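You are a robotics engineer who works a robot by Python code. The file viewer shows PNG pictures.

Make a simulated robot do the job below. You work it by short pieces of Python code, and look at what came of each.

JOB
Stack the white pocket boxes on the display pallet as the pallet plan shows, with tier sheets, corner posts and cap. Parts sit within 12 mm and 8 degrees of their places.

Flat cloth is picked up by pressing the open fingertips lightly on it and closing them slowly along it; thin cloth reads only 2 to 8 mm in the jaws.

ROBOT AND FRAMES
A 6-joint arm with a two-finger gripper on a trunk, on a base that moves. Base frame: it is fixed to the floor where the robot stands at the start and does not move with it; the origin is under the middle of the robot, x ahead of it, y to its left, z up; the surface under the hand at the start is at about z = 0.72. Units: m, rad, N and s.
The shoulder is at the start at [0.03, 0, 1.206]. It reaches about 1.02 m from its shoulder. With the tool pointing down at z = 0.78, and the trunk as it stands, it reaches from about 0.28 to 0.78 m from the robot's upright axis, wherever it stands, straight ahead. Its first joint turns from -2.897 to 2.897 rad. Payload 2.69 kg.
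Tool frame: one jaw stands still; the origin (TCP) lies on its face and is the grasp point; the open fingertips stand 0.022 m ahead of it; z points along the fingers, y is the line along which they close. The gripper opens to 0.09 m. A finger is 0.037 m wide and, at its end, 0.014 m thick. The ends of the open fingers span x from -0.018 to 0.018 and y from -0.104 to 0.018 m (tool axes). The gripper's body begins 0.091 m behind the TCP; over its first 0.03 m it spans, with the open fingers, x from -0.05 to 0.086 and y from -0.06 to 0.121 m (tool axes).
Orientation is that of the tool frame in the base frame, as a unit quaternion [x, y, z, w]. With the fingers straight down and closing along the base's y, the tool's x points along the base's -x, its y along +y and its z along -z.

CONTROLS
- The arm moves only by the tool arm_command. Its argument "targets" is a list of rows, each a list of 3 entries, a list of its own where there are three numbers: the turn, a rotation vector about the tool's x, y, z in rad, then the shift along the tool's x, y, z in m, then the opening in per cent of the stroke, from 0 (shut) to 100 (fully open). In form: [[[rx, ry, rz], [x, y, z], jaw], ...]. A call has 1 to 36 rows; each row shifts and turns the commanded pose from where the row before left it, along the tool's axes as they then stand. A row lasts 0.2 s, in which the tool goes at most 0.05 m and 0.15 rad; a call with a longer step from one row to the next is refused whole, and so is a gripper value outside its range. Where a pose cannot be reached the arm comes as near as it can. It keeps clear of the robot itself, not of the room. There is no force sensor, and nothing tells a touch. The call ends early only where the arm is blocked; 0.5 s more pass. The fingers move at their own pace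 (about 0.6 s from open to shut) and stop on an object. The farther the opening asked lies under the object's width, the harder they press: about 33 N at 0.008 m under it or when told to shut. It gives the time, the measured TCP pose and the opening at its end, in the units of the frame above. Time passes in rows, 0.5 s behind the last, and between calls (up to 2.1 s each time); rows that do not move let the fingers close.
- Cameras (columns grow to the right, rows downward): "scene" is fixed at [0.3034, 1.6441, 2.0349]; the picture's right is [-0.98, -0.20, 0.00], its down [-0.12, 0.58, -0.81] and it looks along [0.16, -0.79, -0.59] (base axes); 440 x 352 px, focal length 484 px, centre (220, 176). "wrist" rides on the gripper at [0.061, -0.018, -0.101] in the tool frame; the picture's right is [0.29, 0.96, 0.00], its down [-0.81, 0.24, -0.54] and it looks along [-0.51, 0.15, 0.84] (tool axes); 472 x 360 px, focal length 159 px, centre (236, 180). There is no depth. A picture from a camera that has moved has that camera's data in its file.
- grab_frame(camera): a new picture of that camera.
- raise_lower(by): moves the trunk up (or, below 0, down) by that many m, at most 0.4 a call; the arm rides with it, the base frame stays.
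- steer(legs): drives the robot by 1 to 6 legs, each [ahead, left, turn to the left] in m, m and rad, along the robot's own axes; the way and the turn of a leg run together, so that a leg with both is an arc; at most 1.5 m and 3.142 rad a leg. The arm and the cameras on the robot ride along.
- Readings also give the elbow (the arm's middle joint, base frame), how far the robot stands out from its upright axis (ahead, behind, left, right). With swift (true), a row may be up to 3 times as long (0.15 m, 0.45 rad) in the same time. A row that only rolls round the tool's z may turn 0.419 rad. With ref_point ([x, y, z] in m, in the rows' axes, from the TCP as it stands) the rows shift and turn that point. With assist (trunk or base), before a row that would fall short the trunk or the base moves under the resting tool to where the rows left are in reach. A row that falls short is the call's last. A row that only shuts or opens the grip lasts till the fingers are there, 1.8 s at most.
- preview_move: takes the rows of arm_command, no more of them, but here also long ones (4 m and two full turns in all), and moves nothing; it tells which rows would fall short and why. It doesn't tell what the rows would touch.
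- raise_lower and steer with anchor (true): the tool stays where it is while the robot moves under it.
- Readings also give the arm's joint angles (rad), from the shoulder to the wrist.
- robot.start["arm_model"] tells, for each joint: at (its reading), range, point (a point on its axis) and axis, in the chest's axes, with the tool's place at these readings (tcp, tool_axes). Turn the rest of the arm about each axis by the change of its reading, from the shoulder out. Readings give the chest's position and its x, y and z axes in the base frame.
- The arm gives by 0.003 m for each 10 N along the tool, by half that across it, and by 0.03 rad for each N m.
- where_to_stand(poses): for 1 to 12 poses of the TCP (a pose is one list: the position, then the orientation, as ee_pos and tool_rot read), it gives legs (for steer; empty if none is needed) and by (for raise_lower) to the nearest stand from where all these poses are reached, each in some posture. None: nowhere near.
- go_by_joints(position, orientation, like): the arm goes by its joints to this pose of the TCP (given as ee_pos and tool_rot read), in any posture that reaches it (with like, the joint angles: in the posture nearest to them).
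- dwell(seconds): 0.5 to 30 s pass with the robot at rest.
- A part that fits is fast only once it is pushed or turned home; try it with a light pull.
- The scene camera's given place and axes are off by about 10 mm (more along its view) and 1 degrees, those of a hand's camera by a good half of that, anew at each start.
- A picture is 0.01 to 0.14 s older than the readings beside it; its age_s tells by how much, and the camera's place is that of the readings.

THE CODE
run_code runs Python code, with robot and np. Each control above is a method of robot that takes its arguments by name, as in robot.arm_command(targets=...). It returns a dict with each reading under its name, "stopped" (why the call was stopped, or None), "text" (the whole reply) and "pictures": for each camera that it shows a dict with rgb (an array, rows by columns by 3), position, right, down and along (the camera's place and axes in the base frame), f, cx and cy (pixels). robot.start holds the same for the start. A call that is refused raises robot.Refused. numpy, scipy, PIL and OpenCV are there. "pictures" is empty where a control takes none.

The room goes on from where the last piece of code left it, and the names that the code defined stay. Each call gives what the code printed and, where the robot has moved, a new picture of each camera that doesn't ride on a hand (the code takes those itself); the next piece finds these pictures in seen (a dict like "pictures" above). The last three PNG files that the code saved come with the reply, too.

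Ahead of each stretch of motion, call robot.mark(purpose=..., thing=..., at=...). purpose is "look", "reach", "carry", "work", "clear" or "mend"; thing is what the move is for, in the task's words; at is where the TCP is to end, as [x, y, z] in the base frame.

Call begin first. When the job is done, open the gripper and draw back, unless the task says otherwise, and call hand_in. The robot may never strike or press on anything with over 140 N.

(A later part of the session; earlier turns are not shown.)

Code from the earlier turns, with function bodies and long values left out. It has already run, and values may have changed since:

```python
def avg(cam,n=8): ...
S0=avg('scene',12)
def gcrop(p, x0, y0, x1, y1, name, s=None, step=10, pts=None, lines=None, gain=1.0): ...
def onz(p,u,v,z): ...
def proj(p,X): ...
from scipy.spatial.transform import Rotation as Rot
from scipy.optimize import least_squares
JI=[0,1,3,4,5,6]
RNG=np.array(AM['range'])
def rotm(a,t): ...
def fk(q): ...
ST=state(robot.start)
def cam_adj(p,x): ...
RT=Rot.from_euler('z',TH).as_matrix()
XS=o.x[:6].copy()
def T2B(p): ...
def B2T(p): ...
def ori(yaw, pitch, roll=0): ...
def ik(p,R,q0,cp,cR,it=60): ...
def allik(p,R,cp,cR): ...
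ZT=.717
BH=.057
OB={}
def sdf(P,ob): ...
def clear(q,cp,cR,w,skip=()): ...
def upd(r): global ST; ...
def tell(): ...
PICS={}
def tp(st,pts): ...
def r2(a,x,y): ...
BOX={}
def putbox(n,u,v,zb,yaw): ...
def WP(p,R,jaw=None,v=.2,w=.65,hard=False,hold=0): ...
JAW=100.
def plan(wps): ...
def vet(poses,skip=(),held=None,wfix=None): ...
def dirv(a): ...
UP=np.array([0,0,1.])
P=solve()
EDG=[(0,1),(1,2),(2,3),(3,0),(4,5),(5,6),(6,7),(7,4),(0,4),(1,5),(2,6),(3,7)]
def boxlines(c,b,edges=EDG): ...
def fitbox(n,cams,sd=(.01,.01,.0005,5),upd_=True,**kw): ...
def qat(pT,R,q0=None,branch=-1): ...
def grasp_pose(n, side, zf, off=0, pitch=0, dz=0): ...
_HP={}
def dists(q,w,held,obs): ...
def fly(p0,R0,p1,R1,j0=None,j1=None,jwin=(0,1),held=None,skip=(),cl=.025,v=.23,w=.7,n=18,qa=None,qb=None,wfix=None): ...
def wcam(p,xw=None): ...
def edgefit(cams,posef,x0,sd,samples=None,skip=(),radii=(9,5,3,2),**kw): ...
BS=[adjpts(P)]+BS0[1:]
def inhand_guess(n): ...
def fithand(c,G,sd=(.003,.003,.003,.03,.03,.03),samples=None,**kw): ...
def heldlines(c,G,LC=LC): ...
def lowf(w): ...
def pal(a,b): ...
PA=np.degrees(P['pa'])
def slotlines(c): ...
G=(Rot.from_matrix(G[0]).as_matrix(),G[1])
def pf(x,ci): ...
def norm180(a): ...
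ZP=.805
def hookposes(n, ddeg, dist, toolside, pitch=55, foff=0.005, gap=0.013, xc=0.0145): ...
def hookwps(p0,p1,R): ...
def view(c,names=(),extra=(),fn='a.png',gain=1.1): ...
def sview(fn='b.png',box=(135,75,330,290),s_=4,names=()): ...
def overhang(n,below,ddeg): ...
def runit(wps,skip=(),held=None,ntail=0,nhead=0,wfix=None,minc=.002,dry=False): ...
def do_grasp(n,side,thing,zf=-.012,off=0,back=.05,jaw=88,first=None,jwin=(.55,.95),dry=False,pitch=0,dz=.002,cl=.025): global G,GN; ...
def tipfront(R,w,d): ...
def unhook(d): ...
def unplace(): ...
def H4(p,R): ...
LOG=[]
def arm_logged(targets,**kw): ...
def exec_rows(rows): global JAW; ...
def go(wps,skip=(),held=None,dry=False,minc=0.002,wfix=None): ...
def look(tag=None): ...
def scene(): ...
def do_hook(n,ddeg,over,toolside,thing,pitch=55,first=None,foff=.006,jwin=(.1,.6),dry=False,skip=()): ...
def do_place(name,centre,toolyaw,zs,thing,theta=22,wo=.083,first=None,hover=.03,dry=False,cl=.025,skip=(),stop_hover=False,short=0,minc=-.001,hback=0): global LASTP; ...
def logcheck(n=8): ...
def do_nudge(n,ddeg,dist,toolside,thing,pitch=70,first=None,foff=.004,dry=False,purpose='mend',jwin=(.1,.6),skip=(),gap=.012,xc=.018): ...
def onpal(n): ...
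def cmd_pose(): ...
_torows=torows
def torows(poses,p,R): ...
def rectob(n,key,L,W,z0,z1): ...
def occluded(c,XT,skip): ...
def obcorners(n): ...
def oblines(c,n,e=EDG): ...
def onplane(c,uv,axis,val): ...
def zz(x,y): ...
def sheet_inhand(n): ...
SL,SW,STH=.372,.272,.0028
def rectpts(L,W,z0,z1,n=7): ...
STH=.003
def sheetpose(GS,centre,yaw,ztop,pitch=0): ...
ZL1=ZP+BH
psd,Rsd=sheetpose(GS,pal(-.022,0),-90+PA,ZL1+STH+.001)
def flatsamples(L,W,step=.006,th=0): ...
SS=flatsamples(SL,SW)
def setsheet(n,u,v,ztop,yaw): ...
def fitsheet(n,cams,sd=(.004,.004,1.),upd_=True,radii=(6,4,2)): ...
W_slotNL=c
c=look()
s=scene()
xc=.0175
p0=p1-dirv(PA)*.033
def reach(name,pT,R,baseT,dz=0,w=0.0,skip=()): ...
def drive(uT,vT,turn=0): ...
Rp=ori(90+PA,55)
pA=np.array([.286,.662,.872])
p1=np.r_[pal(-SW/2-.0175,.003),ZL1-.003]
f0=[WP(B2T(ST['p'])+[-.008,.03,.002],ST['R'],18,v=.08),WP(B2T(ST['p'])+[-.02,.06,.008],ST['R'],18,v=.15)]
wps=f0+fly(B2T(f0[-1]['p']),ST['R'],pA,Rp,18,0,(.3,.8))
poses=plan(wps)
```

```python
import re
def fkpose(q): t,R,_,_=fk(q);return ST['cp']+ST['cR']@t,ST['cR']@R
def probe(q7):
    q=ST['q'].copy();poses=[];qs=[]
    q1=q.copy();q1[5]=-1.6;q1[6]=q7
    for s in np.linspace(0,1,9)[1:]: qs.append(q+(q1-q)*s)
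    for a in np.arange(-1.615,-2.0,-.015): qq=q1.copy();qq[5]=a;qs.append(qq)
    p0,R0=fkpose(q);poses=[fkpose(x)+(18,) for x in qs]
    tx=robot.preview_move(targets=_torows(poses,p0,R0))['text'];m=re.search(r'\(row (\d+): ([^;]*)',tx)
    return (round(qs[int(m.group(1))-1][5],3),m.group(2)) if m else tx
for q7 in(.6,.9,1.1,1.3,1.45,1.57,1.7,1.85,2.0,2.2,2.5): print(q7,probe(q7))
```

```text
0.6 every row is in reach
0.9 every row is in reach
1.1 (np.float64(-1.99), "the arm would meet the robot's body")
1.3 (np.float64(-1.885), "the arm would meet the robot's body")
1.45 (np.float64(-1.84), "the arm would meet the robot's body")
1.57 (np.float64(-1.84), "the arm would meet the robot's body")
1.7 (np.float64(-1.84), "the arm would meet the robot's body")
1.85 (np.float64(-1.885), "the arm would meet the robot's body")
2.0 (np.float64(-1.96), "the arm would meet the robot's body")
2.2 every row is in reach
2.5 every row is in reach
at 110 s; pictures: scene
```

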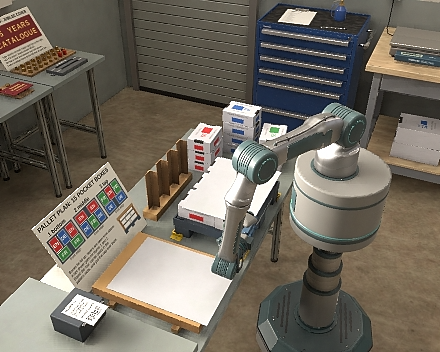

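```python
def margins(Q):
    Q=np.atleast_2d(Q);m=np.minimum(Q-RNG[:,0],RNG[:,1]-Q)[:,JI];return np.c_[m,Q[:,5]+1.825+.65*(Q[:,6]-1.57)**2]
def vet(poses,skip=(),held=None,wfix=None):
    q=ST['q'].copy();best={};mj=0;lim=9;bad=[]
    for i,(p,R,j) in enumerate(poses):
        q2,e=ik(p,R,q,ST['cp'],ST['cR']);mj=max(mj,np.abs(q2-q).max());q=q2;m=margins(q).min();lim=min(lim,m)
        if e>1e-3 or m<0: bad.append((i,np.round(q,2).tolist(),round(float(e),3)))
        for d,n,l in clear(q,ST['cp'],ST['cR'],wfix if wfix is not None else j*.0009,skip)[:4]:
            if d<best.get(n,(9,))[0]: best[n]=(d,n,l,i)
        if held is not None:
            H=(held@R.T+p)@RT
            for n,o in OB.items():
                if n in skip: continue
                d=round(float(sdf(H,o).min()),3)
                if d<best.get('held-'+n,(9,))[0]: best['held-'+n]=(d,n,'HELD',i)
    print('rows',len(poses),'dq %.2f'%mj,'margin %.2f'%lim,'near',sorted(best.values())[:4],'BAD '+str(bad[:3]) if bad else '')
    return not bad,sorted(best.values())[0][0]
def fly(p0,R0,p1,R1,j0=None,j1=None,jwin=(0,1),held=None,skip=(),cl=.025,v=.23,w=.7,n=18,qa=None,qb=None,wfix=None,level=0):
    qa=qat(p0,R0,ST['q']) if qa is None and np.linalg.norm(np.array(p0)-B2T(ST['p']))<.15 else (qat(p0,R0) if qa is None else qa)
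    qb=qat(p1,R1) if qb is None else qb
    j0=JAW if j0 is None else j0;j1=j0 if j1 is None else j1
    S=np.linspace(0,1,n+1);J=j0+(j1-j0)*np.clip((S-jwin[0])/(jwin[1]-jwin[0]),0,1);Wd=J*.0009 if wfix is None else np.full(n+1,wfix)
    on=[k for k in OB if k not in skip];obs=(np.array([OB[k][0] for k in on]),np.array([OB[k][1] for k in on]),np.array([Rot.from_euler('z',OB[k][2],degrees=True).as_matrix() for k in on]))
    d0=dists(qa,Wd[0],held,obs)[2];d1=dists(qb,Wd[-1],held,obs)[2]
    need=np.minimum(cl,np.minimum(d0[None]+S[:,None]*.12,d1[None]+(1-S[:,None])*.12))
    mneed=np.minimum(.07,np.minimum(margins(qa)+S[:,None]*.3,margins(qb)+(1-S[:,None])*.3))
    Bs=np.stack([np.sin(k*np.pi*S) for k in(1,2,3)],1);upl=R0.T@UP+(R1.T@UP-R0.T@UP)*S[:,None]
    def path(x):
        Q=qa+(qb-qa)*S[:,None];Q[:,JI]+=Bs@x.reshape(3,6);return Q
    def f(x):
        Q=path(x);o=[dists(q,w_,held,obs) for q,w_ in zip(Q,Wd)];T=np.array([a[0] for a in o]);Rr=np.array([a[1] for a in o]);D=np.array([a[2] for a in o])
        return np.r_[np.diff(T,axis=0).ravel()*3,np.diff(Rr,axis=0).ravel()*.45,np.diff(Q,axis=0).ravel()*.25,np.maximum(need-D,0).ravel()*40,np.maximum(mneed-margins(Q),0).ravel()*8,(Rr[:,2,:]-upl).ravel()*level]
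    best=None
    for lift in(.04,.12,.2):
        qm=(qa+qb)/2;t,R,_,_=fk(qm);q2,_=ik(ST['cp']+ST['cR']@t+UP*lift,ST['cR']@R,qm,ST['cp'],ST['cR']);x0=np.zeros(18);x0[:6]=np.clip((q2-qm)[JI],-.6,.6)
        o=least_squares(f,x0,max_nfev=18,ftol=1e-3)
        if best is None or o.cost<best.cost: best=o
        viol=np.maximum(need-np.array([dists(q,w_,held,obs)[2] for q,w_ in zip(path(best.x),Wd)]),0).max()
        if viol<.005: break
    out=[]
    for q,j in list(zip(path(best.x),J))[1:]:
        t,R,_,_=fk(q);out.append(dict(p=ST['cp']+ST['cR']@t,R=ST['cR']@R,jaw=float(j),v=v,w=w,hard=False,hold=0))
    out[-1]['p']=T2B(p1);out[-1]['R']=R1;print('fly viol %.3f'%viol,end='; ')
    return out
def runit(wps,skip=(),held=None,ntail=0,nhead=0,wfix=None,minc=.002,dry=False):
    poses=plan(wps)
    if ntail: print('free part:',end=' ');vet(poses[:len(poses)-ntail],held=held,wfix=wfix)
    ok,cc=vet(poses,skip,held,wfix);rows=torows(poses,ST['p'],ST['R']);tx=robot.preview_move(targets=rows[:36])['text']
    if dry or not tx.startswith('every') or not ok or cc<minc: print(tx,'NOT RUN');assert dry;return
    exec_rows(rows);print('err mm',np.round(RT.T@(ST['p']-poses[-1][0])*1000,1))
h=B2T(ST['p']);f0=[WP(h+[-.026,.006,.002],ST['R'],18,v=.08),WP(h+[-.036,.015,.01],ori(-85,3),18,v=.15)]
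wps=f0+fly(B2T(f0[-1]['p']),f0[-1]['R'],pA,Rp,18,0,(.3,.8))
runit(wps,minc=.0005)
look();drive(.08,-.25);c=look();s=scene();fitsheet('s1',[c,s]);view(c,extra=oblines(c,'s1',EDG[4:8]));sview()
```

```text
fly viol 0.000; rows 26 dq 0.24 margin 0.09 near [(0.003, 's1', 'fix', 0), (0.012, 'L1fl', 'mov', 0), (0.016, 'pallet', 'mov', 0), (0.024, 's2', 'hinge', 0)] 
t 115.3 T [0.2861 0.6622 0.8731] yaw 90.7 pitch 55.0 roll 0.1 w 0.0 q [-0.86  0.86  0.    2.24 -0.5  -0.58  1.6 ] base [0.0795 0.1658] 0.002 cz 1.2073
err mm [0.1 0.2 1.1]
t 117.9 T [0.2856 0.2473 0.8716] yaw 90.6 pitch 55.1 roll 0.2 w 0.0 q [-0.86  0.86  0.    2.24 -0.51 -0.57  1.61] base [ 0.0807 -0.2463] 0.001 cz 1.2058
s1 on pallet [-0.0197  0.0022] yaw -89.66 table [0.473  0.2485] 185 185 0.14 [0.9 2.3 0.7]
at 118 s; pictures: scene, a.png, b.png
```

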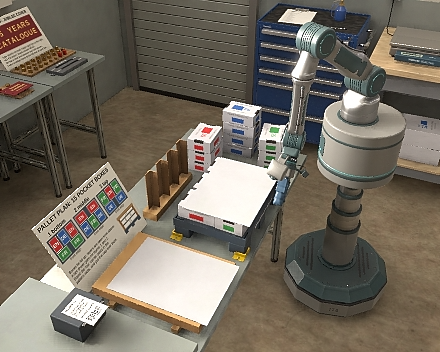

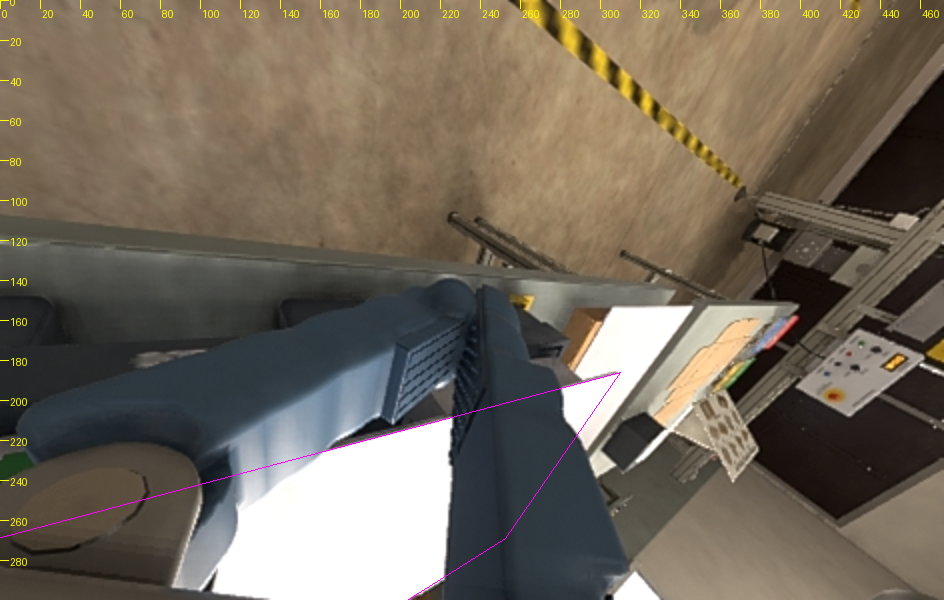

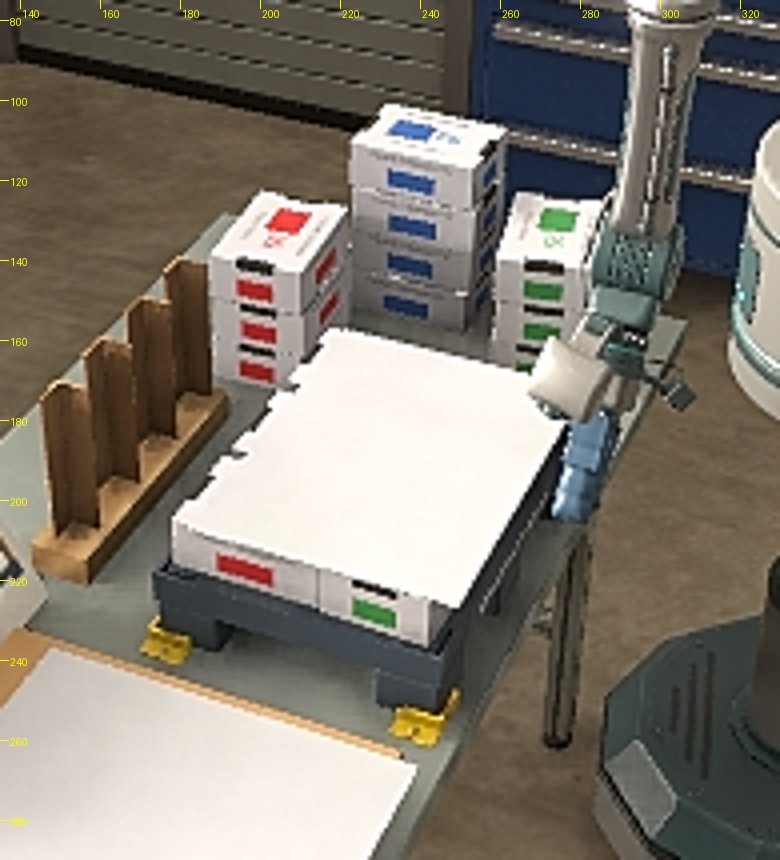

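```python
p1=np.r_[pal(-SW/2-.0178,.008),ZL1-.003];p0=p1-dirv(PA)*.03
robot.mark(purpose='work',thing='first tier sheet: push it home',at=T2B(p1).tolist())
runit([WP(p0,Rp,0,v=.1),WP(p1,Rp,0,v=.04)],skip=('s1',),minc=-.002)
c=look();s=scene();setsheet('s1',*pal(0,.002),ZL1+STH,-90+PA);fitsheet('s1',[c,s]);fitsheet('s1',[s],upd_=False)
view(c,extra=oblines(c,'s1',EDG[4:8]));gcrop(s,165,145,295,250,'b.png',9,lines=oblines(s,'s1',EDG[4:8]))
gcrop(W_slotNL,40,25,150,160,'c.png',9,gain=2.2,lines=slotlines(W_slotNL))
```

```text
rows 7 dq 0.04 margin 0.35 near [(0.001, 'L1fr', 'mov', 6), (0.003, 'L1fl', 'fix', 6), (0.029, 'pallet', 'mov', 3), (0.096, 'L1br', 'body', 6)] 
t 119.6 T [0.3385 0.254  0.8609] yaw 90.6 pitch 55.0 roll 0.2 w 0.0 q [-0.76  0.91  0.    2.13 -0.68 -0.53  1.68] base [ 0.0807 -0.246 ] 0.001 cz 1.2058
err mm [-0.4  0.7  1.8]
s1 on pallet [-0.0025  0.0027] yaw -90.28 table [0.4902 0.2492] 207 207 0.09 [1.6 2.5 0.7]
s1 on pallet [-0.0034  0.0027] yaw -89.97 table [0.4893 0.2492] 186 187 0.06 [1.9 2.4 0.9]
at 120 s; pictures: scene, a.png, b.png, c.png
```

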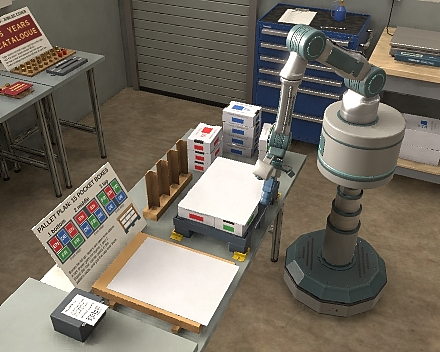

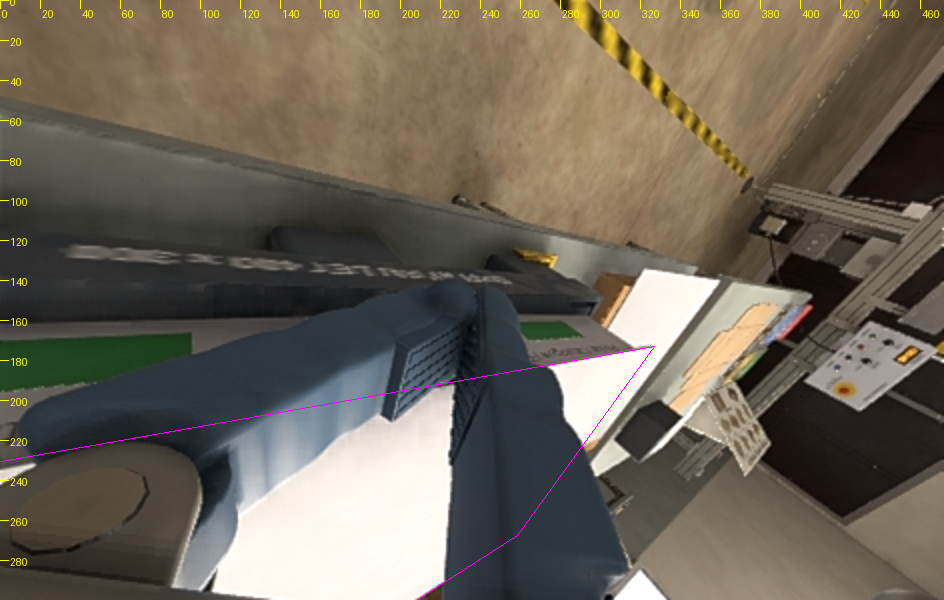

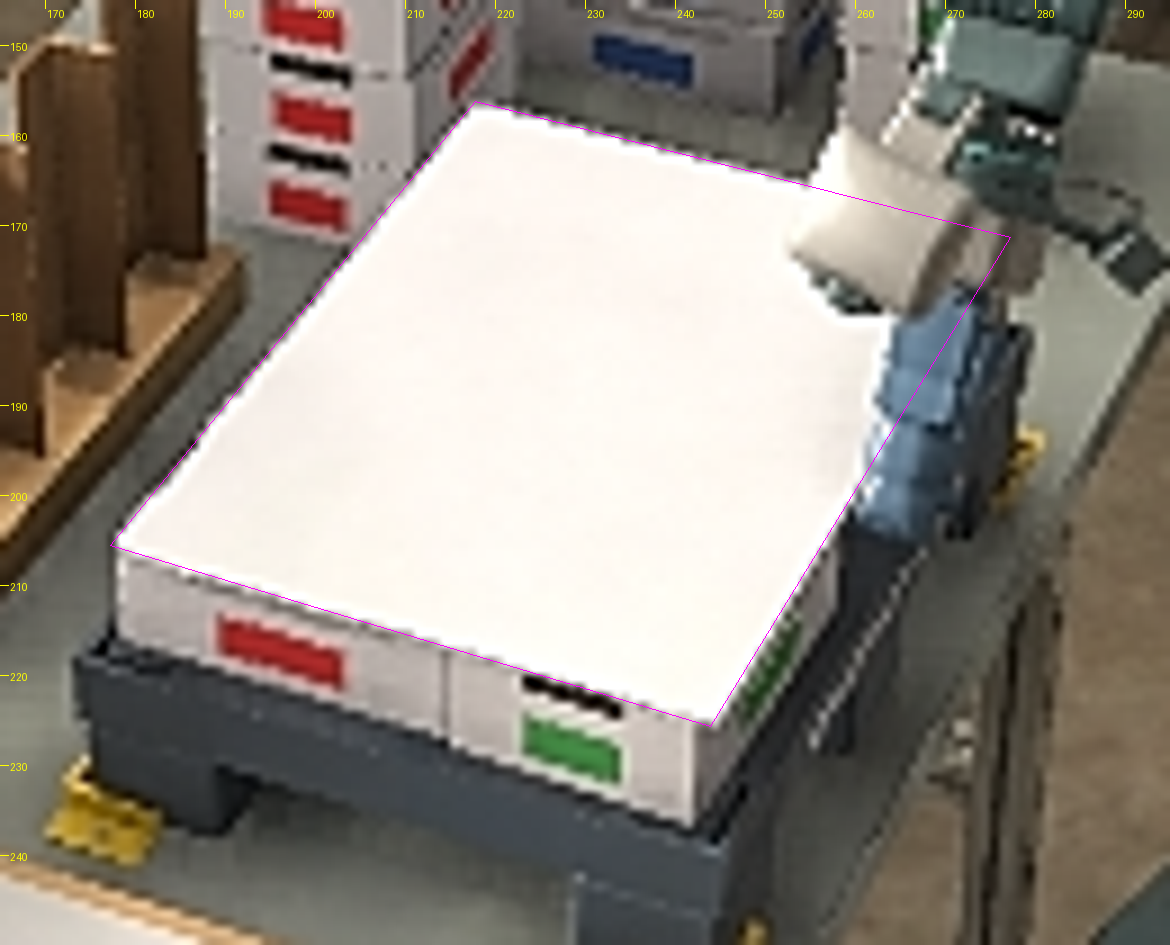

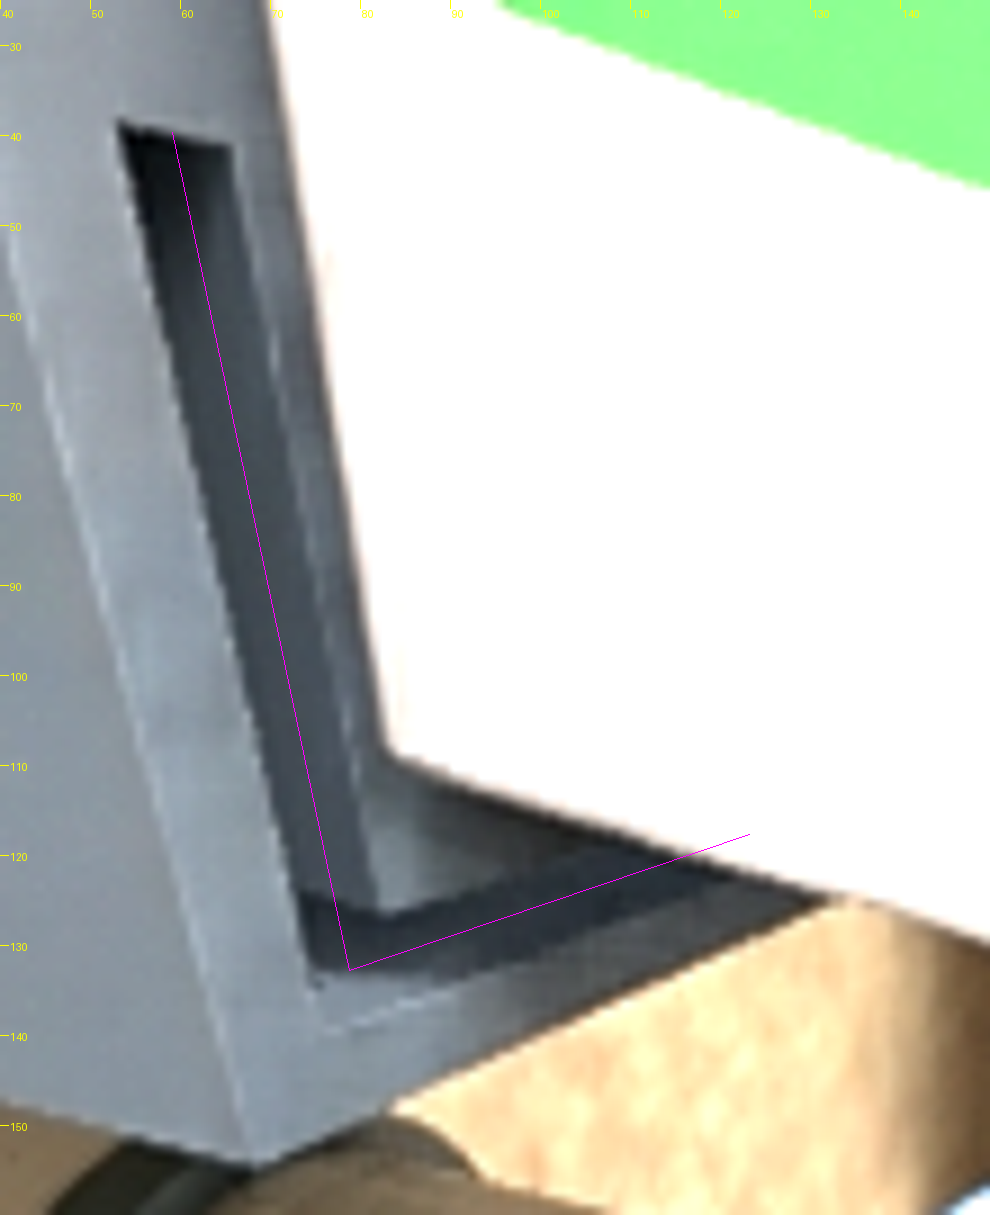

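```python
def topal(X): X=B2T(X);return np.round(r2(-P['pa'],*(X[:2]-[P['pu'],P['pv']])),4)
for nm,xy in dict(out_end=(118,121),in_end=(232,147),out_corner=(325,1033),in_corner=(382,912),pal_corner=(255,1165),pal_left=(10,250),box=(390,752),front_in=(600,843),front_out=(600,945),pal_front=(820,905)).items():
    print(nm,topal(onz(W_slotNL,40+xy[0]/9,25+xy[1]/9,ZP)))
print(onpal('L1fl'))
gcrop(c,200,110,340,220,'a.png',9,lines=oblines(c,'s1',EDG[4:8])+boxlines(c,BOX['L1fl'])+slotlines(c))
```

```text
out_end [-0.1068  0.193 ]
in_end [-0.1068  0.1881]
out_corner [-0.1448  0.1929]
in_corner [-0.1395  0.188 ]
pal_corner [-0.1501  0.1984]
pal_left [-0.1116  0.1985]
box [-0.1316  0.1857]
front_in [-0.1394  0.171 ]
front_out [-0.1458  0.1721]
pal_front [-0.1496  0.1466]
[-0.0781  0.1081 88.9352]
at 120 s; pictures: a.png
```

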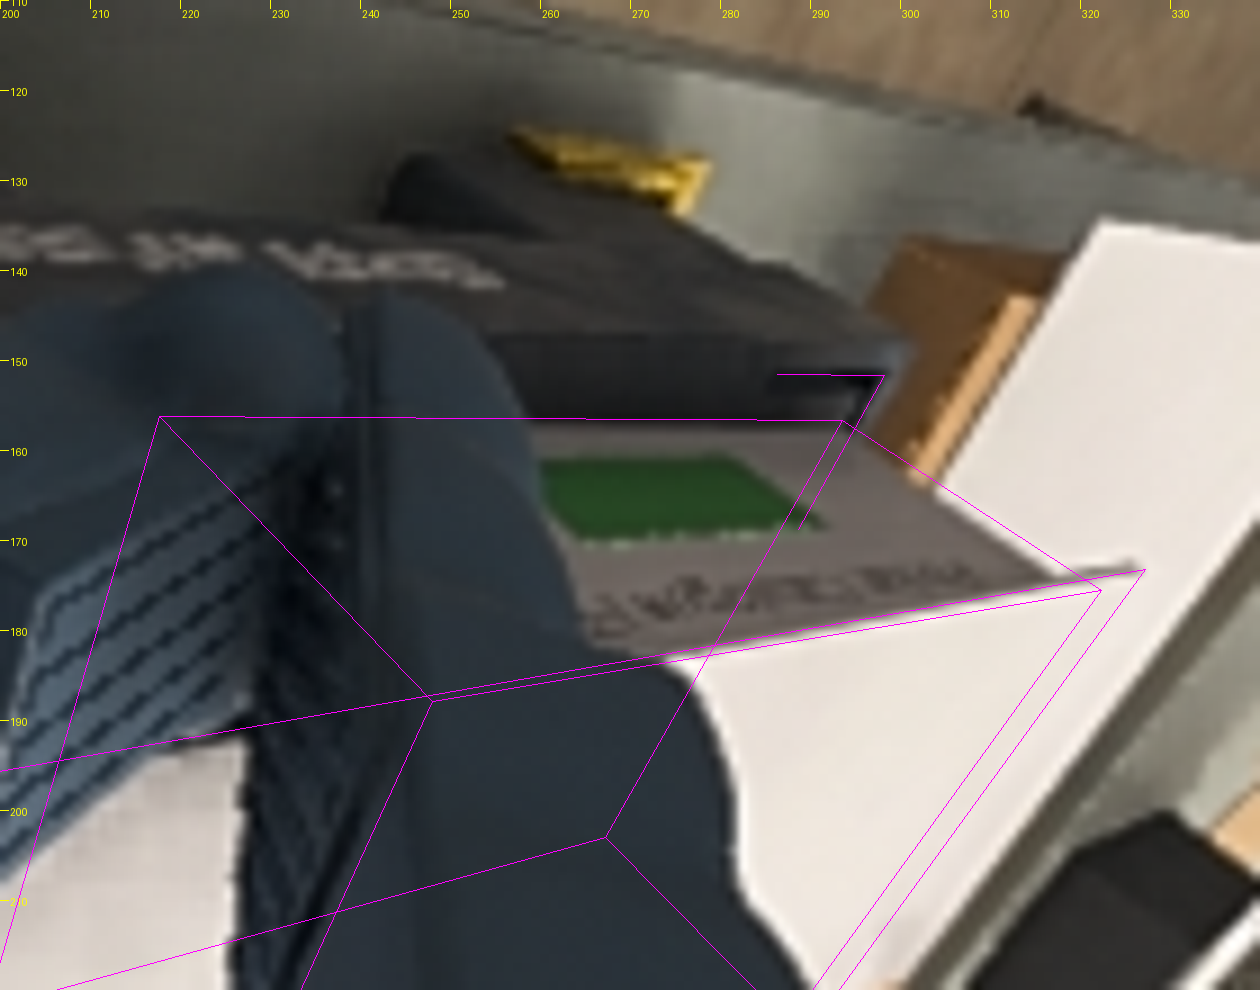

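```python
def multisamples(names):
    A=[[] for i in range(6)]
    for n in names:
        b=BOX[n];R=rotm(UP,np.radians(b[3]));A[0].append(BS[0]@R.T+b[:3])
        for i in range(1,5): A[i].append(BS[i]@R.T)
        A[5].append(BS[5])
    return [np.concatenate(a) for a in A]
def locate(c,names,sd=(.004,.004,.001,.3),kinds=(0,1,2,3),radii=(5,3,2)):
    S=multisamples(names);c0=B2T(c['position'])
    def posef(x,ci): R=rotm(UP,np.radians(x[3]));return RT@R,RT@(c0-R@c0+x[:3])
    x,info=edgefit([c],posef,np.zeros(4),sd,samples=S,radii=radii,kinds=kinds)
    print('scene seen shifted by mm',np.round(x[:3]*1000,1),'yaw %.2f'%x[3],info['inl'],info['n'],info['med'],'sd',np.round(info['sd']*[1000,1000,1000,1],1));return x
locate(c,['L1fl','L1fr'],kinds=(3,));locate(W_slotNL,['L1fl'])
for k in('w%d'%i for i in range(14,25)):
    print(k,end=' ')
    try: locate(wcam(PICS[k]),['r0','r1','r2','b0','b1','b2','b3','g0','g1','g2'],kinds=(3,),radii=(3,2))
    except Exception as e: print(e)
print(ST['base'],[ (k,PICS[k]['st']['base']) for k in list(PICS)[-4:]])
```

```text
scene seen shifted by mm [ 1.6  0.5 -0.1] yaw 0.01 39 40 0.16 sd [1.2 0.6 1.7 0.2]
scene seen shifted by mm [ 0.2 -1.6 -0.9] yaw -0.09 29 31 0.17 sd [1.4 1.2 0.7 1. ]
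w14 scene seen shifted by mm [-1.  -0.6 -1.8] yaw 0.21 85 95 0.33 sd [0.6 1.7 3.2 0.3]
w15 scene seen shifted by mm [ 0.9 -1.4  0.2] yaw 0.05 51 51 0.13 sd [0.9 1.2 0.6 0.5]
w16 scene seen shifted by mm [ 1.  -2.4  0.5] yaw 0.15 153 168 0.21 sd [3.9 4.6 1.3 0.6]
w17 scene seen shifted by mm [0.1 0.6 0.6] yaw -0.02 278 278 0.1 sd [2.2 2.2 0.6 0.3]
w18 scene seen shifted by mm [-1.1 -0.8  0.5] yaw 0.19 190 192 0.15 sd [1.6 1.2 0.6 0.3]
w19 scene seen shifted by mm [1.5 3.1 0.3] yaw 0.09 5 6 0.33 sd [0.5 3.9 2.1 1. ]
w20 scene seen shifted by mm [-0.8  0.3  0.6] yaw 0.12 58 61 0.25 sd [1.3 1.2 1.1 0.5]
w21 scene seen shifted by mm [-0.1 -0.3  0.4] yaw 0.08 280 282 0.09 sd [2.9 2.2 0.6 0.3]
w22 scene seen shifted by mm [-0.7 -0.1  1. ] yaw 0.22 189 204 0.21 sd [0.4 1.  0.8 0.2]
w23 scene seen shifted by mm [ 0.2 -1.2  1.1] yaw 0.14 78 78 0.21 sd [0.7 1.1 0.3 0.4]
w24 scene seen shifted by mm [-0.1 -0.9  0.7] yaw 0.11 392 408 0.13 sd [4.3 2.6 0.9 0.4]
[ 0.0198 -0.2581  0.001 ] [('w30', array([0.1167, 0.1421, 0.002 ])), ('w31', array([0.1167, 0.1421, 0.002 ])), ('w32', array([ 0.0197, -0.2584,  0.001 ])), ('w33', array([ 0.0198, -0.2581,  0.001 ]))]
at 120 s; pictures: none, as the robot has not moved
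```

```python
h=B2T(ST['p']);f0=[WP(h+dirv(PA)*.003-UP*.001,Rp,0,v=.03,hard=True,hold=1),WP(h-dirv(PA)*.012+UP*.012,Rp,0,v=.1),WP(h-dirv(PA)*.012+UP*.045,Rp,0,v=.2)]
setsheet('s1',*pal(0,.0027),ZL1+STH,-90+PA)
HD=do_hook('r2',180,.038,90,'third red EN pocket box',pitch=44,foff=.003,first=f0,skip=('s1','L1fr','L1fl'))
s=scene();fitsheet('s1',[s])
```

```text
fly viol 0.000; free part: rows 19 dq 0.17 margin 0.36 near [(-0.002, 'L1fr', 'mov', 0), (-0.001, 's1', 'fix', 0), (0.002, 'L1fl', 'fix', 0), (0.012, 'r2', 'mov', 18)] 
rows 25 dq 0.17 margin 0.36 near [(0.012, 'b3', 'cam', 24), (0.024, 'posts', 'mov', 14), (0.028, 'r1', 'mov', 21), (0.029, 'pallet', 'mov', 0)] 
t 125.0 T [ 0.7774 -0.053   0.8857] yaw 94.0 pitch 43.7 roll -0.1 w 0.0 q [ 0.22  1.23  0.    1.18 -2.16 -1.05  2.44] base [ 0.0808 -0.2459] 0.001 cz 1.2062
err mm [ 0.7 -2.8  0.7]
r2 [ 0.7042 -0.0577  0.8343 93.135 ] change [-0.6  0.5  1.4 -0.8] 343 / 347 med 0.1 sd [0.3 0.4 0.4 0.3]
overhang 0.03839310457238847
s1 on pallet [-0.0008  0.0029] yaw -89.95 table [0.4919 0.2494] 210 210 0.03 [1.6 2.3 0.8]
at 125 s; pictures: scene, a.png, b.png
```

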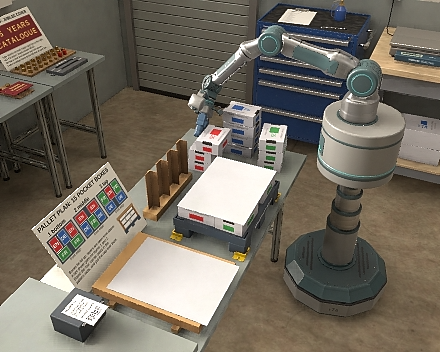

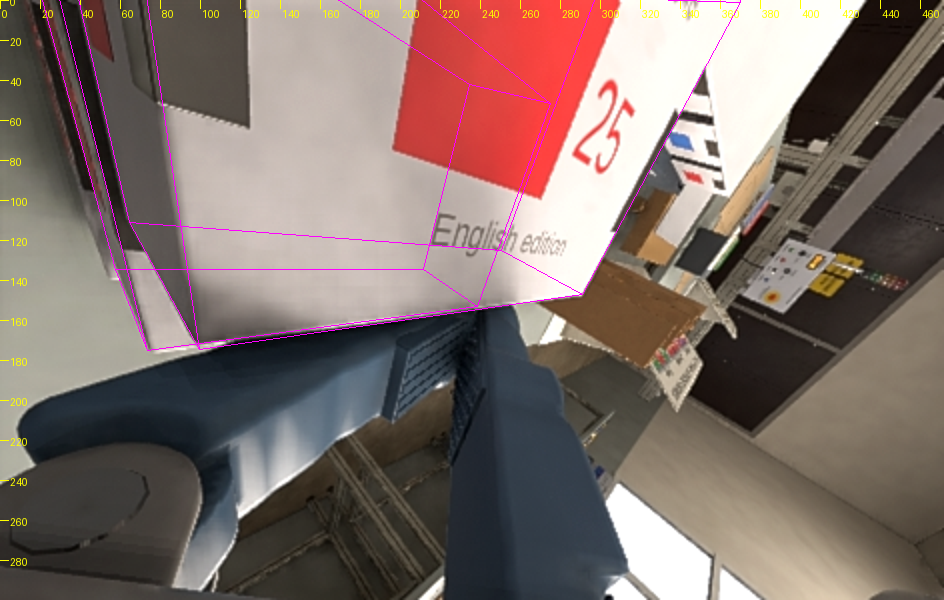

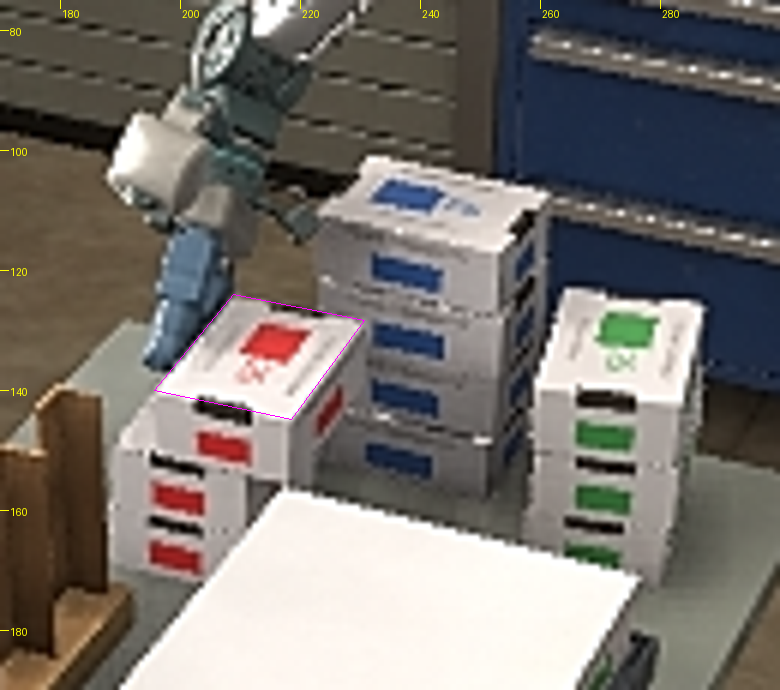

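```python
def do_grasp(n,side,thing,zf=-.012,off=0,back=.05,jaw=88,first=None,jwin=(.55,.95),dry=False,pitch=0,dz=.002,cl=.025,dyaw=0,up=.006,prepitch=0,minc=.001):
    global G,GN
    pg,Rg,yaw,half=grasp_pose(n,side,zf,off,pitch,dz=dz);yaw+=dyaw;Rg=ori(yaw,pitch);d=dirv(yaw);pre=pg-d*back+UP*up
    robot.mark(purpose='reach',thing=thing,at=T2B(pg).tolist())
    first=first or [];ps=B2T(first[-1]['p']) if first else B2T(ST['p']);Rs=first[-1]['R'] if first else ST['R'];j0=first[-1]['jaw'] if first else JAW
    wps=first+fly(ps,Rs,pre,ori(yaw,pitch+prepitch),j0,jaw,jwin,cl=cl)+[WP(pg-d*.012+UP*.005,ori(yaw,pitch+prepitch*.3),jaw,v=.1),WP(pg,Rg,jaw,v=.06,hard=True)]
    poses=plan(wps);ok,cc=vet(poses[len(first)+1:]);vet(poses[len(first)+1:],skip=(n,));tx=robot.preview_move(targets=torows(poses,ST['p'],ST['R'])[:36])['text']
    if dry or not tx.startswith('every') or not ok or cc<minc: print(tx,'NOT RUN');assert dry;return
    rows=torows(poses,ST['p'],ST['R'])+[[[0,0,0],[0,0,0],0]];exec_rows(rows)
    c=look();print('T',B2T(ST['p']),'aim',pg,'w',ST['w']);G=inhand_guess(n);G,_=fithand(c,G,sd=(.003,.003,.003,.01,.03,.01),radii=(6,4,2));GN=n;print(G[1]);view(c,extra=heldlines(c,G))
    del OB[n];del BOX[n]
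b=BOX['r2'].copy();b[2]=ZT+2*BH+.0007;putbox('r2',*b)
for dy,off in((-4,.005),(-7,.005)):
    do_grasp('r2',0,'third red EN pocket box',zf=-.009,first=unhook(HD),dz=.002,dyaw=dy,off=off,jaw=84,back=.045,prepitch=5,dry=True)
```

```text
fly viol 0.001; rows 20 dq 0.32 margin 0.08 near [(0.002, 'g2', 'body', 16), (0.002, 'r2', 'fix', 19), (0.013, 'r1', 'mov', 19), (0.014, 's1', 'mov', 13)] 
rows 20 dq 0.32 margin 0.08 near [(0.002, 'g2', 'body', 16), (0.013, 'r1', 'mov', 19), (0.014, 's1', 'mov', 13), (0.017, 'L1br', 'mov', 13)] 
every row is in reach NOT RUN
fly viol 0.018; rows 21 dq 0.23 margin 0.10 near [(-0.002, 'r2', 'mov', 15), (0.008, 'g2', 'body', 19), (0.008, 's1', 'mov', 14), (0.009, 'L1br', 'mov', 14)] 
rows 21 dq 0.23 margin 0.10 near [(0.008, 'g2', 'body', 19), (0.008, 's1', 'mov', 14), (0.009, 'L1br', 'mov', 14), (0.012, 'r1', 'mov', 20)] 
every row is in reach NOT RUN
at 125 s; pictures: scene
```

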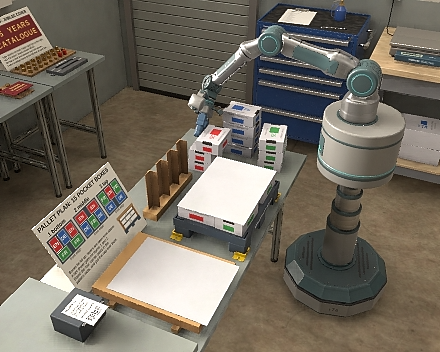

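```python
s=cam_adj(avg('scene',6),XS)
def gridl(s,st,y):
    L=[]
    for x in(-.05,0,.05,.086): L.append(tuple(proj(s,tp(st,[[x,y,-.05],[x,y,-.24]]))))
    for z in(-.091,-.12,-.15,-.238): L.append(tuple(proj(s,tp(st,[[-.06,y,z],[.09,y,z]]))))
    return L
gcrop(s,180,70,245,140,'a.png',15,gain=1.2,lines=gridl(s,ST,0))
st0=PICS['w0']['st'];s0=cam_adj(S0,XS);gcrop(s0,225,25,290,120,'b.png',12,gain=1.3,lines=gridl(s0,st0,0))
print(B2T(ST['R'].T@(s['position']-ST['p'])@RT.T),ST['R'].T@(s['position']-ST['p']),st0['R'].T@(s['position']-st0['p']))
```

```text
[0.7547 2.0524 0.4921] [0.7547 2.0524 0.4921] [ 0.1651  1.539  -0.8135]
at 125 s; pictures: a.png, b.png
```

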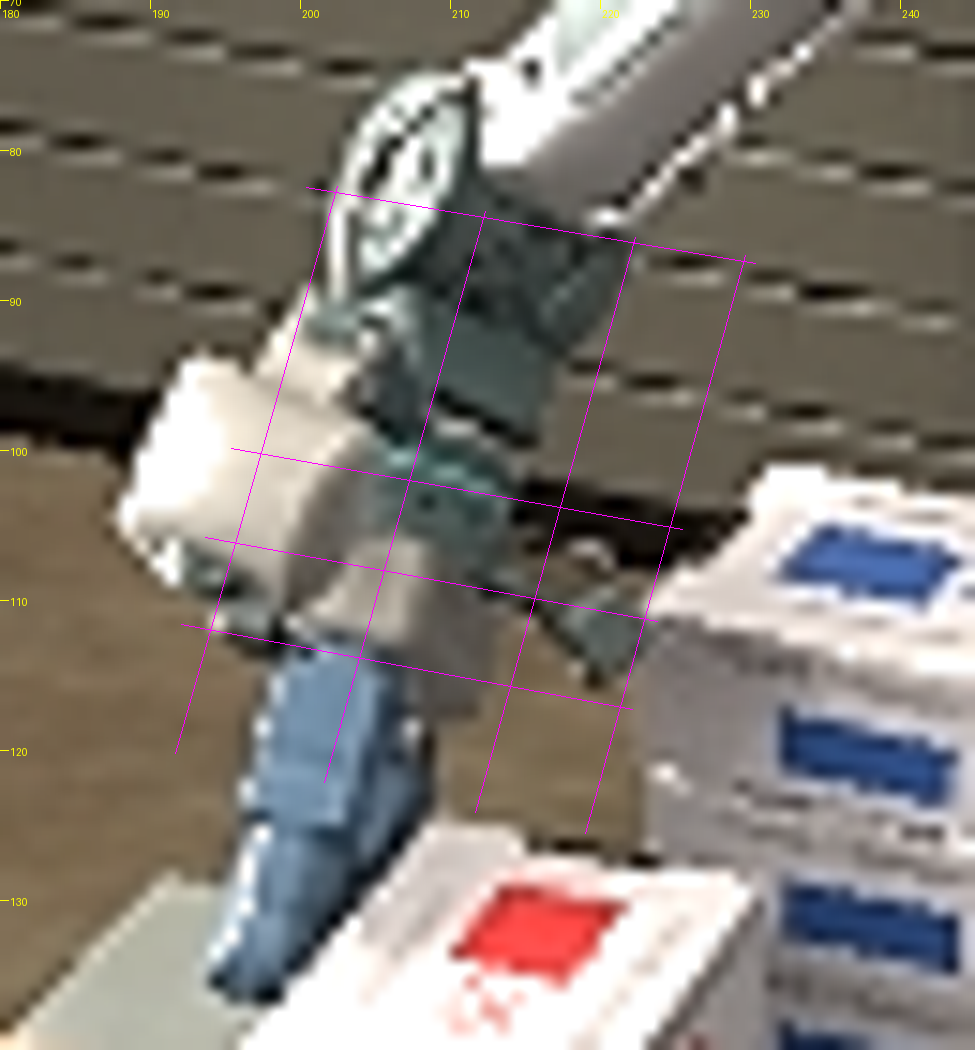

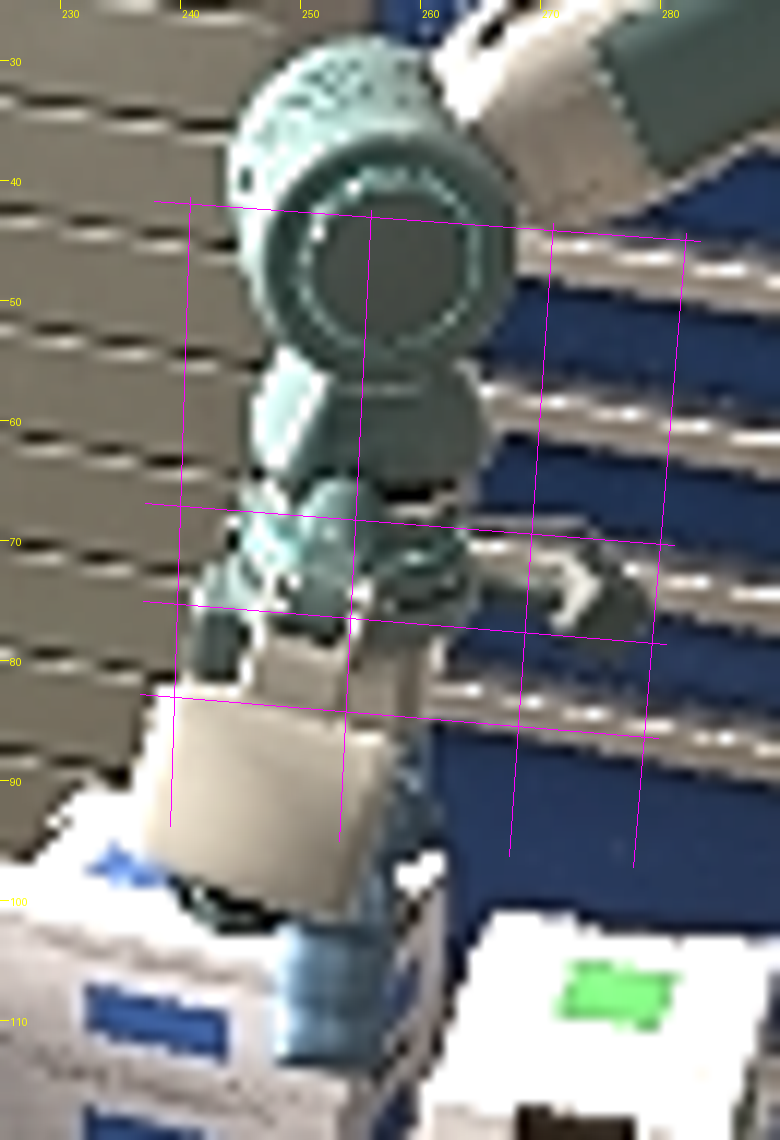

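```python
def handpts(w):
    P=[];lab=[]
    def add(l,x,y,z): P.append((x,y,z));lab.append(l)
    for x in(-.0175,0,.0175):
        for z in np.linspace(-.09,.022,8): add('fix',x,0,z);add('fix',x,.015 if z>-.03 else .022,min(z,.016))
        for y,z in lowf(w): add('mov',x,y,z)
    for x in(-.024,.024):
        for y,z in((-.06,-.085),(-.064,-.11),(-.064,-.14),(-.035,-.091),(.03,-.091)): add('hinge',x,y,z)
    for z in(-.091,-.113,-.135):
        for y in(-.025,.025): add('side',-.05,y,z)
    for z in(-.11,-.135,-.16):
        for a in np.arange(0,6.28,.785): add('body',.038*np.cos(a),.038*np.sin(a),z)
    for x in(-.038,0,.038):
        for y,z in((.075,-.08),(.11,-.08),(.121,-.11),(.121,-.15),(.075,-.12)): add('top',x,y,z)
    for x in(.045,.065,.086):
        for y in(-.038,.002):
            for z in(-.091,-.13): add('cam',x,y,z)
    return np.array(P),[str(l) for l in lab]
_HP.clear()
def do_grasp(n,side,thing,zf=-.012,off=0,back=.05,jaw=88,first=None,jwin=(.55,.95),dry=False,pitch=0,dz=.002,cl=.025,dyaw=0,up=.006,prepitch=0,minc=.001,high=None):
    global G,GN
    pg,Rg,yaw,half=grasp_pose(n,side,zf,off,pitch,dz=dz);yaw+=dyaw;Rg=ori(yaw,pitch);d=dirv(yaw);pre=pg-d*back+UP*up;Rpre=ori(yaw,pitch+prepitch)
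    robot.mark(purpose='reach',thing=thing,at=T2B(pg).tolist())
    first=first or [];ps=B2T(first[-1]['p']) if first else B2T(ST['p']);Rs=first[-1]['R'] if first else ST['R'];j0=first[-1]['jaw'] if first else JAW
    if high: mid=fly(ps,Rs,pre+UP*high[0]-d*.006,ori(yaw,high[1]),j0,jaw,jwin,cl=cl)+[WP(pre,Rpre,jaw,v=.13)]
    else: mid=fly(ps,Rs,pre,Rpre,j0,jaw,jwin,cl=cl)
    wps=first+mid+[WP(pg-d*.012+UP*.005,ori(yaw,pitch+prepitch*.3),jaw,v=.09),WP(pg,Rg,jaw,v=.06,hard=True)]
    poses=plan(wps);ok,cc=vet(poses[len(first)+1:]);vet(poses[len(first)+1:-3]);tx=robot.preview_move(targets=torows(poses,ST['p'],ST['R'])[:36])['text']
    if dry or not tx.startswith('every') or not ok or cc<minc: print(tx,'NOT RUN');assert dry;return
    rows=torows(poses,ST['p'],ST['R'])+[[[0,0,0],[0,0,0],0]];exec_rows(rows)
    c=look();print('T',B2T(ST['p']),'aim',pg,'w',ST['w']);G=inhand_guess(n);G,_=fithand(c,G,sd=(.003,.003,.003,.01,.03,.01),radii=(6,4,2));GN=n;print(G[1]);view(c,extra=heldlines(c,G))
    del OB[n];del BOX[n]
for dy,off in((-3,.006),(-5,.006)):
    do_grasp('r2',0,'third red EN pocket box',zf=-.009,first=unhook(HD),dz=.002,dyaw=dy,off=off,jaw=84,back=.04,prepitch=6,high=(.065,12),dry=True)
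```

```text
fly viol 0.000; rows 19 dq 0.31 margin 0.07 near [(0.001, 'g2', 'side', 15), (0.002, 'r2', 'fix', 18), (0.014, 'r1', 'mov', 18), (0.027, 'b3', 'wrist', 4)] 
rows 16 dq 0.31 margin 0.13 near [(0.001, 'g2', 'side', 15), (0.01, 'r2', 'fix', 15), (0.027, 'b3', 'wrist', 4), (0.03, 's1', 'mov', 10)] 
every row is in reach NOT RUN
fly viol 0.001; rows 19 dq 0.32 margin 0.09 near [(0.002, 'r2', 'fix', 18), (0.004, 'g2', 'side', 16), (0.013, 'r1', 'mov', 18), (0.025, 'L1br', 'cam', 16)] 
rows 16 dq 0.32 margin 0.15 near [(0.007, 'g2', 'side', 15), (0.01, 'r2', 'fix', 15), (0.027, 'b3', 'wrist', 4), (0.027, 's1', 'mov', 10)] 
every row is in reach NOT RUN
at 125 s; pictures: scene
```

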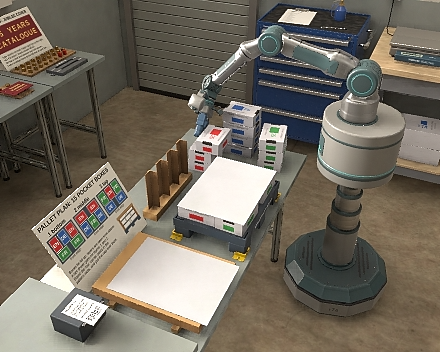

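```python
def do_grasp(n,side,thing,zf=-.012,off=0,back=.05,jaw=88,first=None,jwin=(.55,.95),dry=False,pitch=0,dz=.002,cl=.025,dyaw=0,up=.006,prepitch=0,minc=.001,high=None,preoff=0):
    global G,GN
    pg,Rg,yaw,half=grasp_pose(n,side,zf,off,pitch,dz=dz);yaw+=dyaw;Rg=ori(yaw,pitch);d=dirv(yaw);lat=dirv(yaw+90)*preoff;pre=pg-d*back+UP*up+lat;Rpre=ori(yaw,pitch+prepitch)
    robot.mark(purpose='reach',thing=thing,at=T2B(pg).tolist())
    first=first or [];ps=B2T(first[-1]['p']) if first else B2T(ST['p']);Rs=first[-1]['R'] if first else ST['R'];j0=first[-1]['jaw'] if first else JAW
    if high: mid=fly(ps,Rs,pre+UP*high[0]-d*.006,ori(yaw,high[1]),j0,jaw,jwin,cl=cl)+[WP(pre,Rpre,jaw,v=.13)]
    else: mid=fly(ps,Rs,pre,Rpre,j0,jaw,jwin,cl=cl)
    wps=first+mid+[WP(pg-d*.012+UP*.005+lat*.7,ori(yaw,pitch+prepitch*.3),jaw,v=.09),WP(pg,Rg,jaw,v=.06,hard=True)]
    poses=plan(wps);ok,cc=vet(poses[len(first)+1:]);tx=robot.preview_move(targets=torows(poses,ST['p'],ST['R'])[:36])['text']
    if dry or not tx.startswith('every') or not ok or cc<minc: print(tx,'NOT RUN');assert dry;return
    rows=torows(poses,ST['p'],ST['R'])+[[[0,0,0],[0,0,0],0]];exec_rows(rows)
    c=look();print('T',B2T(ST['p']),'aim',pg,'w',ST['w']);G=inhand_guess(n);G,_=fithand(c,G,sd=(.003,.003,.003,.01,.03,.01),radii=(6,4,2));GN=n;print(G[1]);view(c,extra=heldlines(c,G))
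    del OB[n];del BOX[n]
do_grasp('r2',0,'third red EN pocket box',zf=-.009,first=unhook(HD),dz=.002,dyaw=-4,off=.005,jaw=84,back=.04,prepitch=6,high=(.065,12),preoff=.012)
s=sview();fitbox('g2',[s],upd_=False,radii=(2,2))
```

```text
fly viol 0.000; rows 20 dq 0.31 margin 0.08 near [(0.002, 'r2', 'fix', 19), (0.005, 'g2', 'flange', 19), (0.013, 'r1', 'mov', 19), (0.02, 'L1br', 'cam', 16)] 
t 131.5 T [ 0.6584 -0.0537  0.8914] yaw -0.5 pitch 0.1 roll 0.1 w 0.0589 q [-0.3   1.32  0.    2.04  0.56 -1.76  1.69] base [ 0.0807 -0.246 ] 0.001 cz 1.2063
T [ 0.658  -0.0537  0.8923] aim [ 0.658  -0.0552  0.8927] w 0.0589
in hand change mm [ 0.2  1.7 -0. ] deg [ 0.7 -0.2 -0.1] 106 / 106 med 0.28 sd [0.5 0.4 0.9 2.7 0.8 0.4]
[-0.0037 -0.0574  0.0459]
g2 [  0.4638  -0.1932   0.8329 102.3783] change [ 1.5 -3.1  0.   0.3] 95 / 95 med 0.11 sd [4.9 5.7 1.5 4.8]
at 132 s; pictures: scene, a.png, b.png
```

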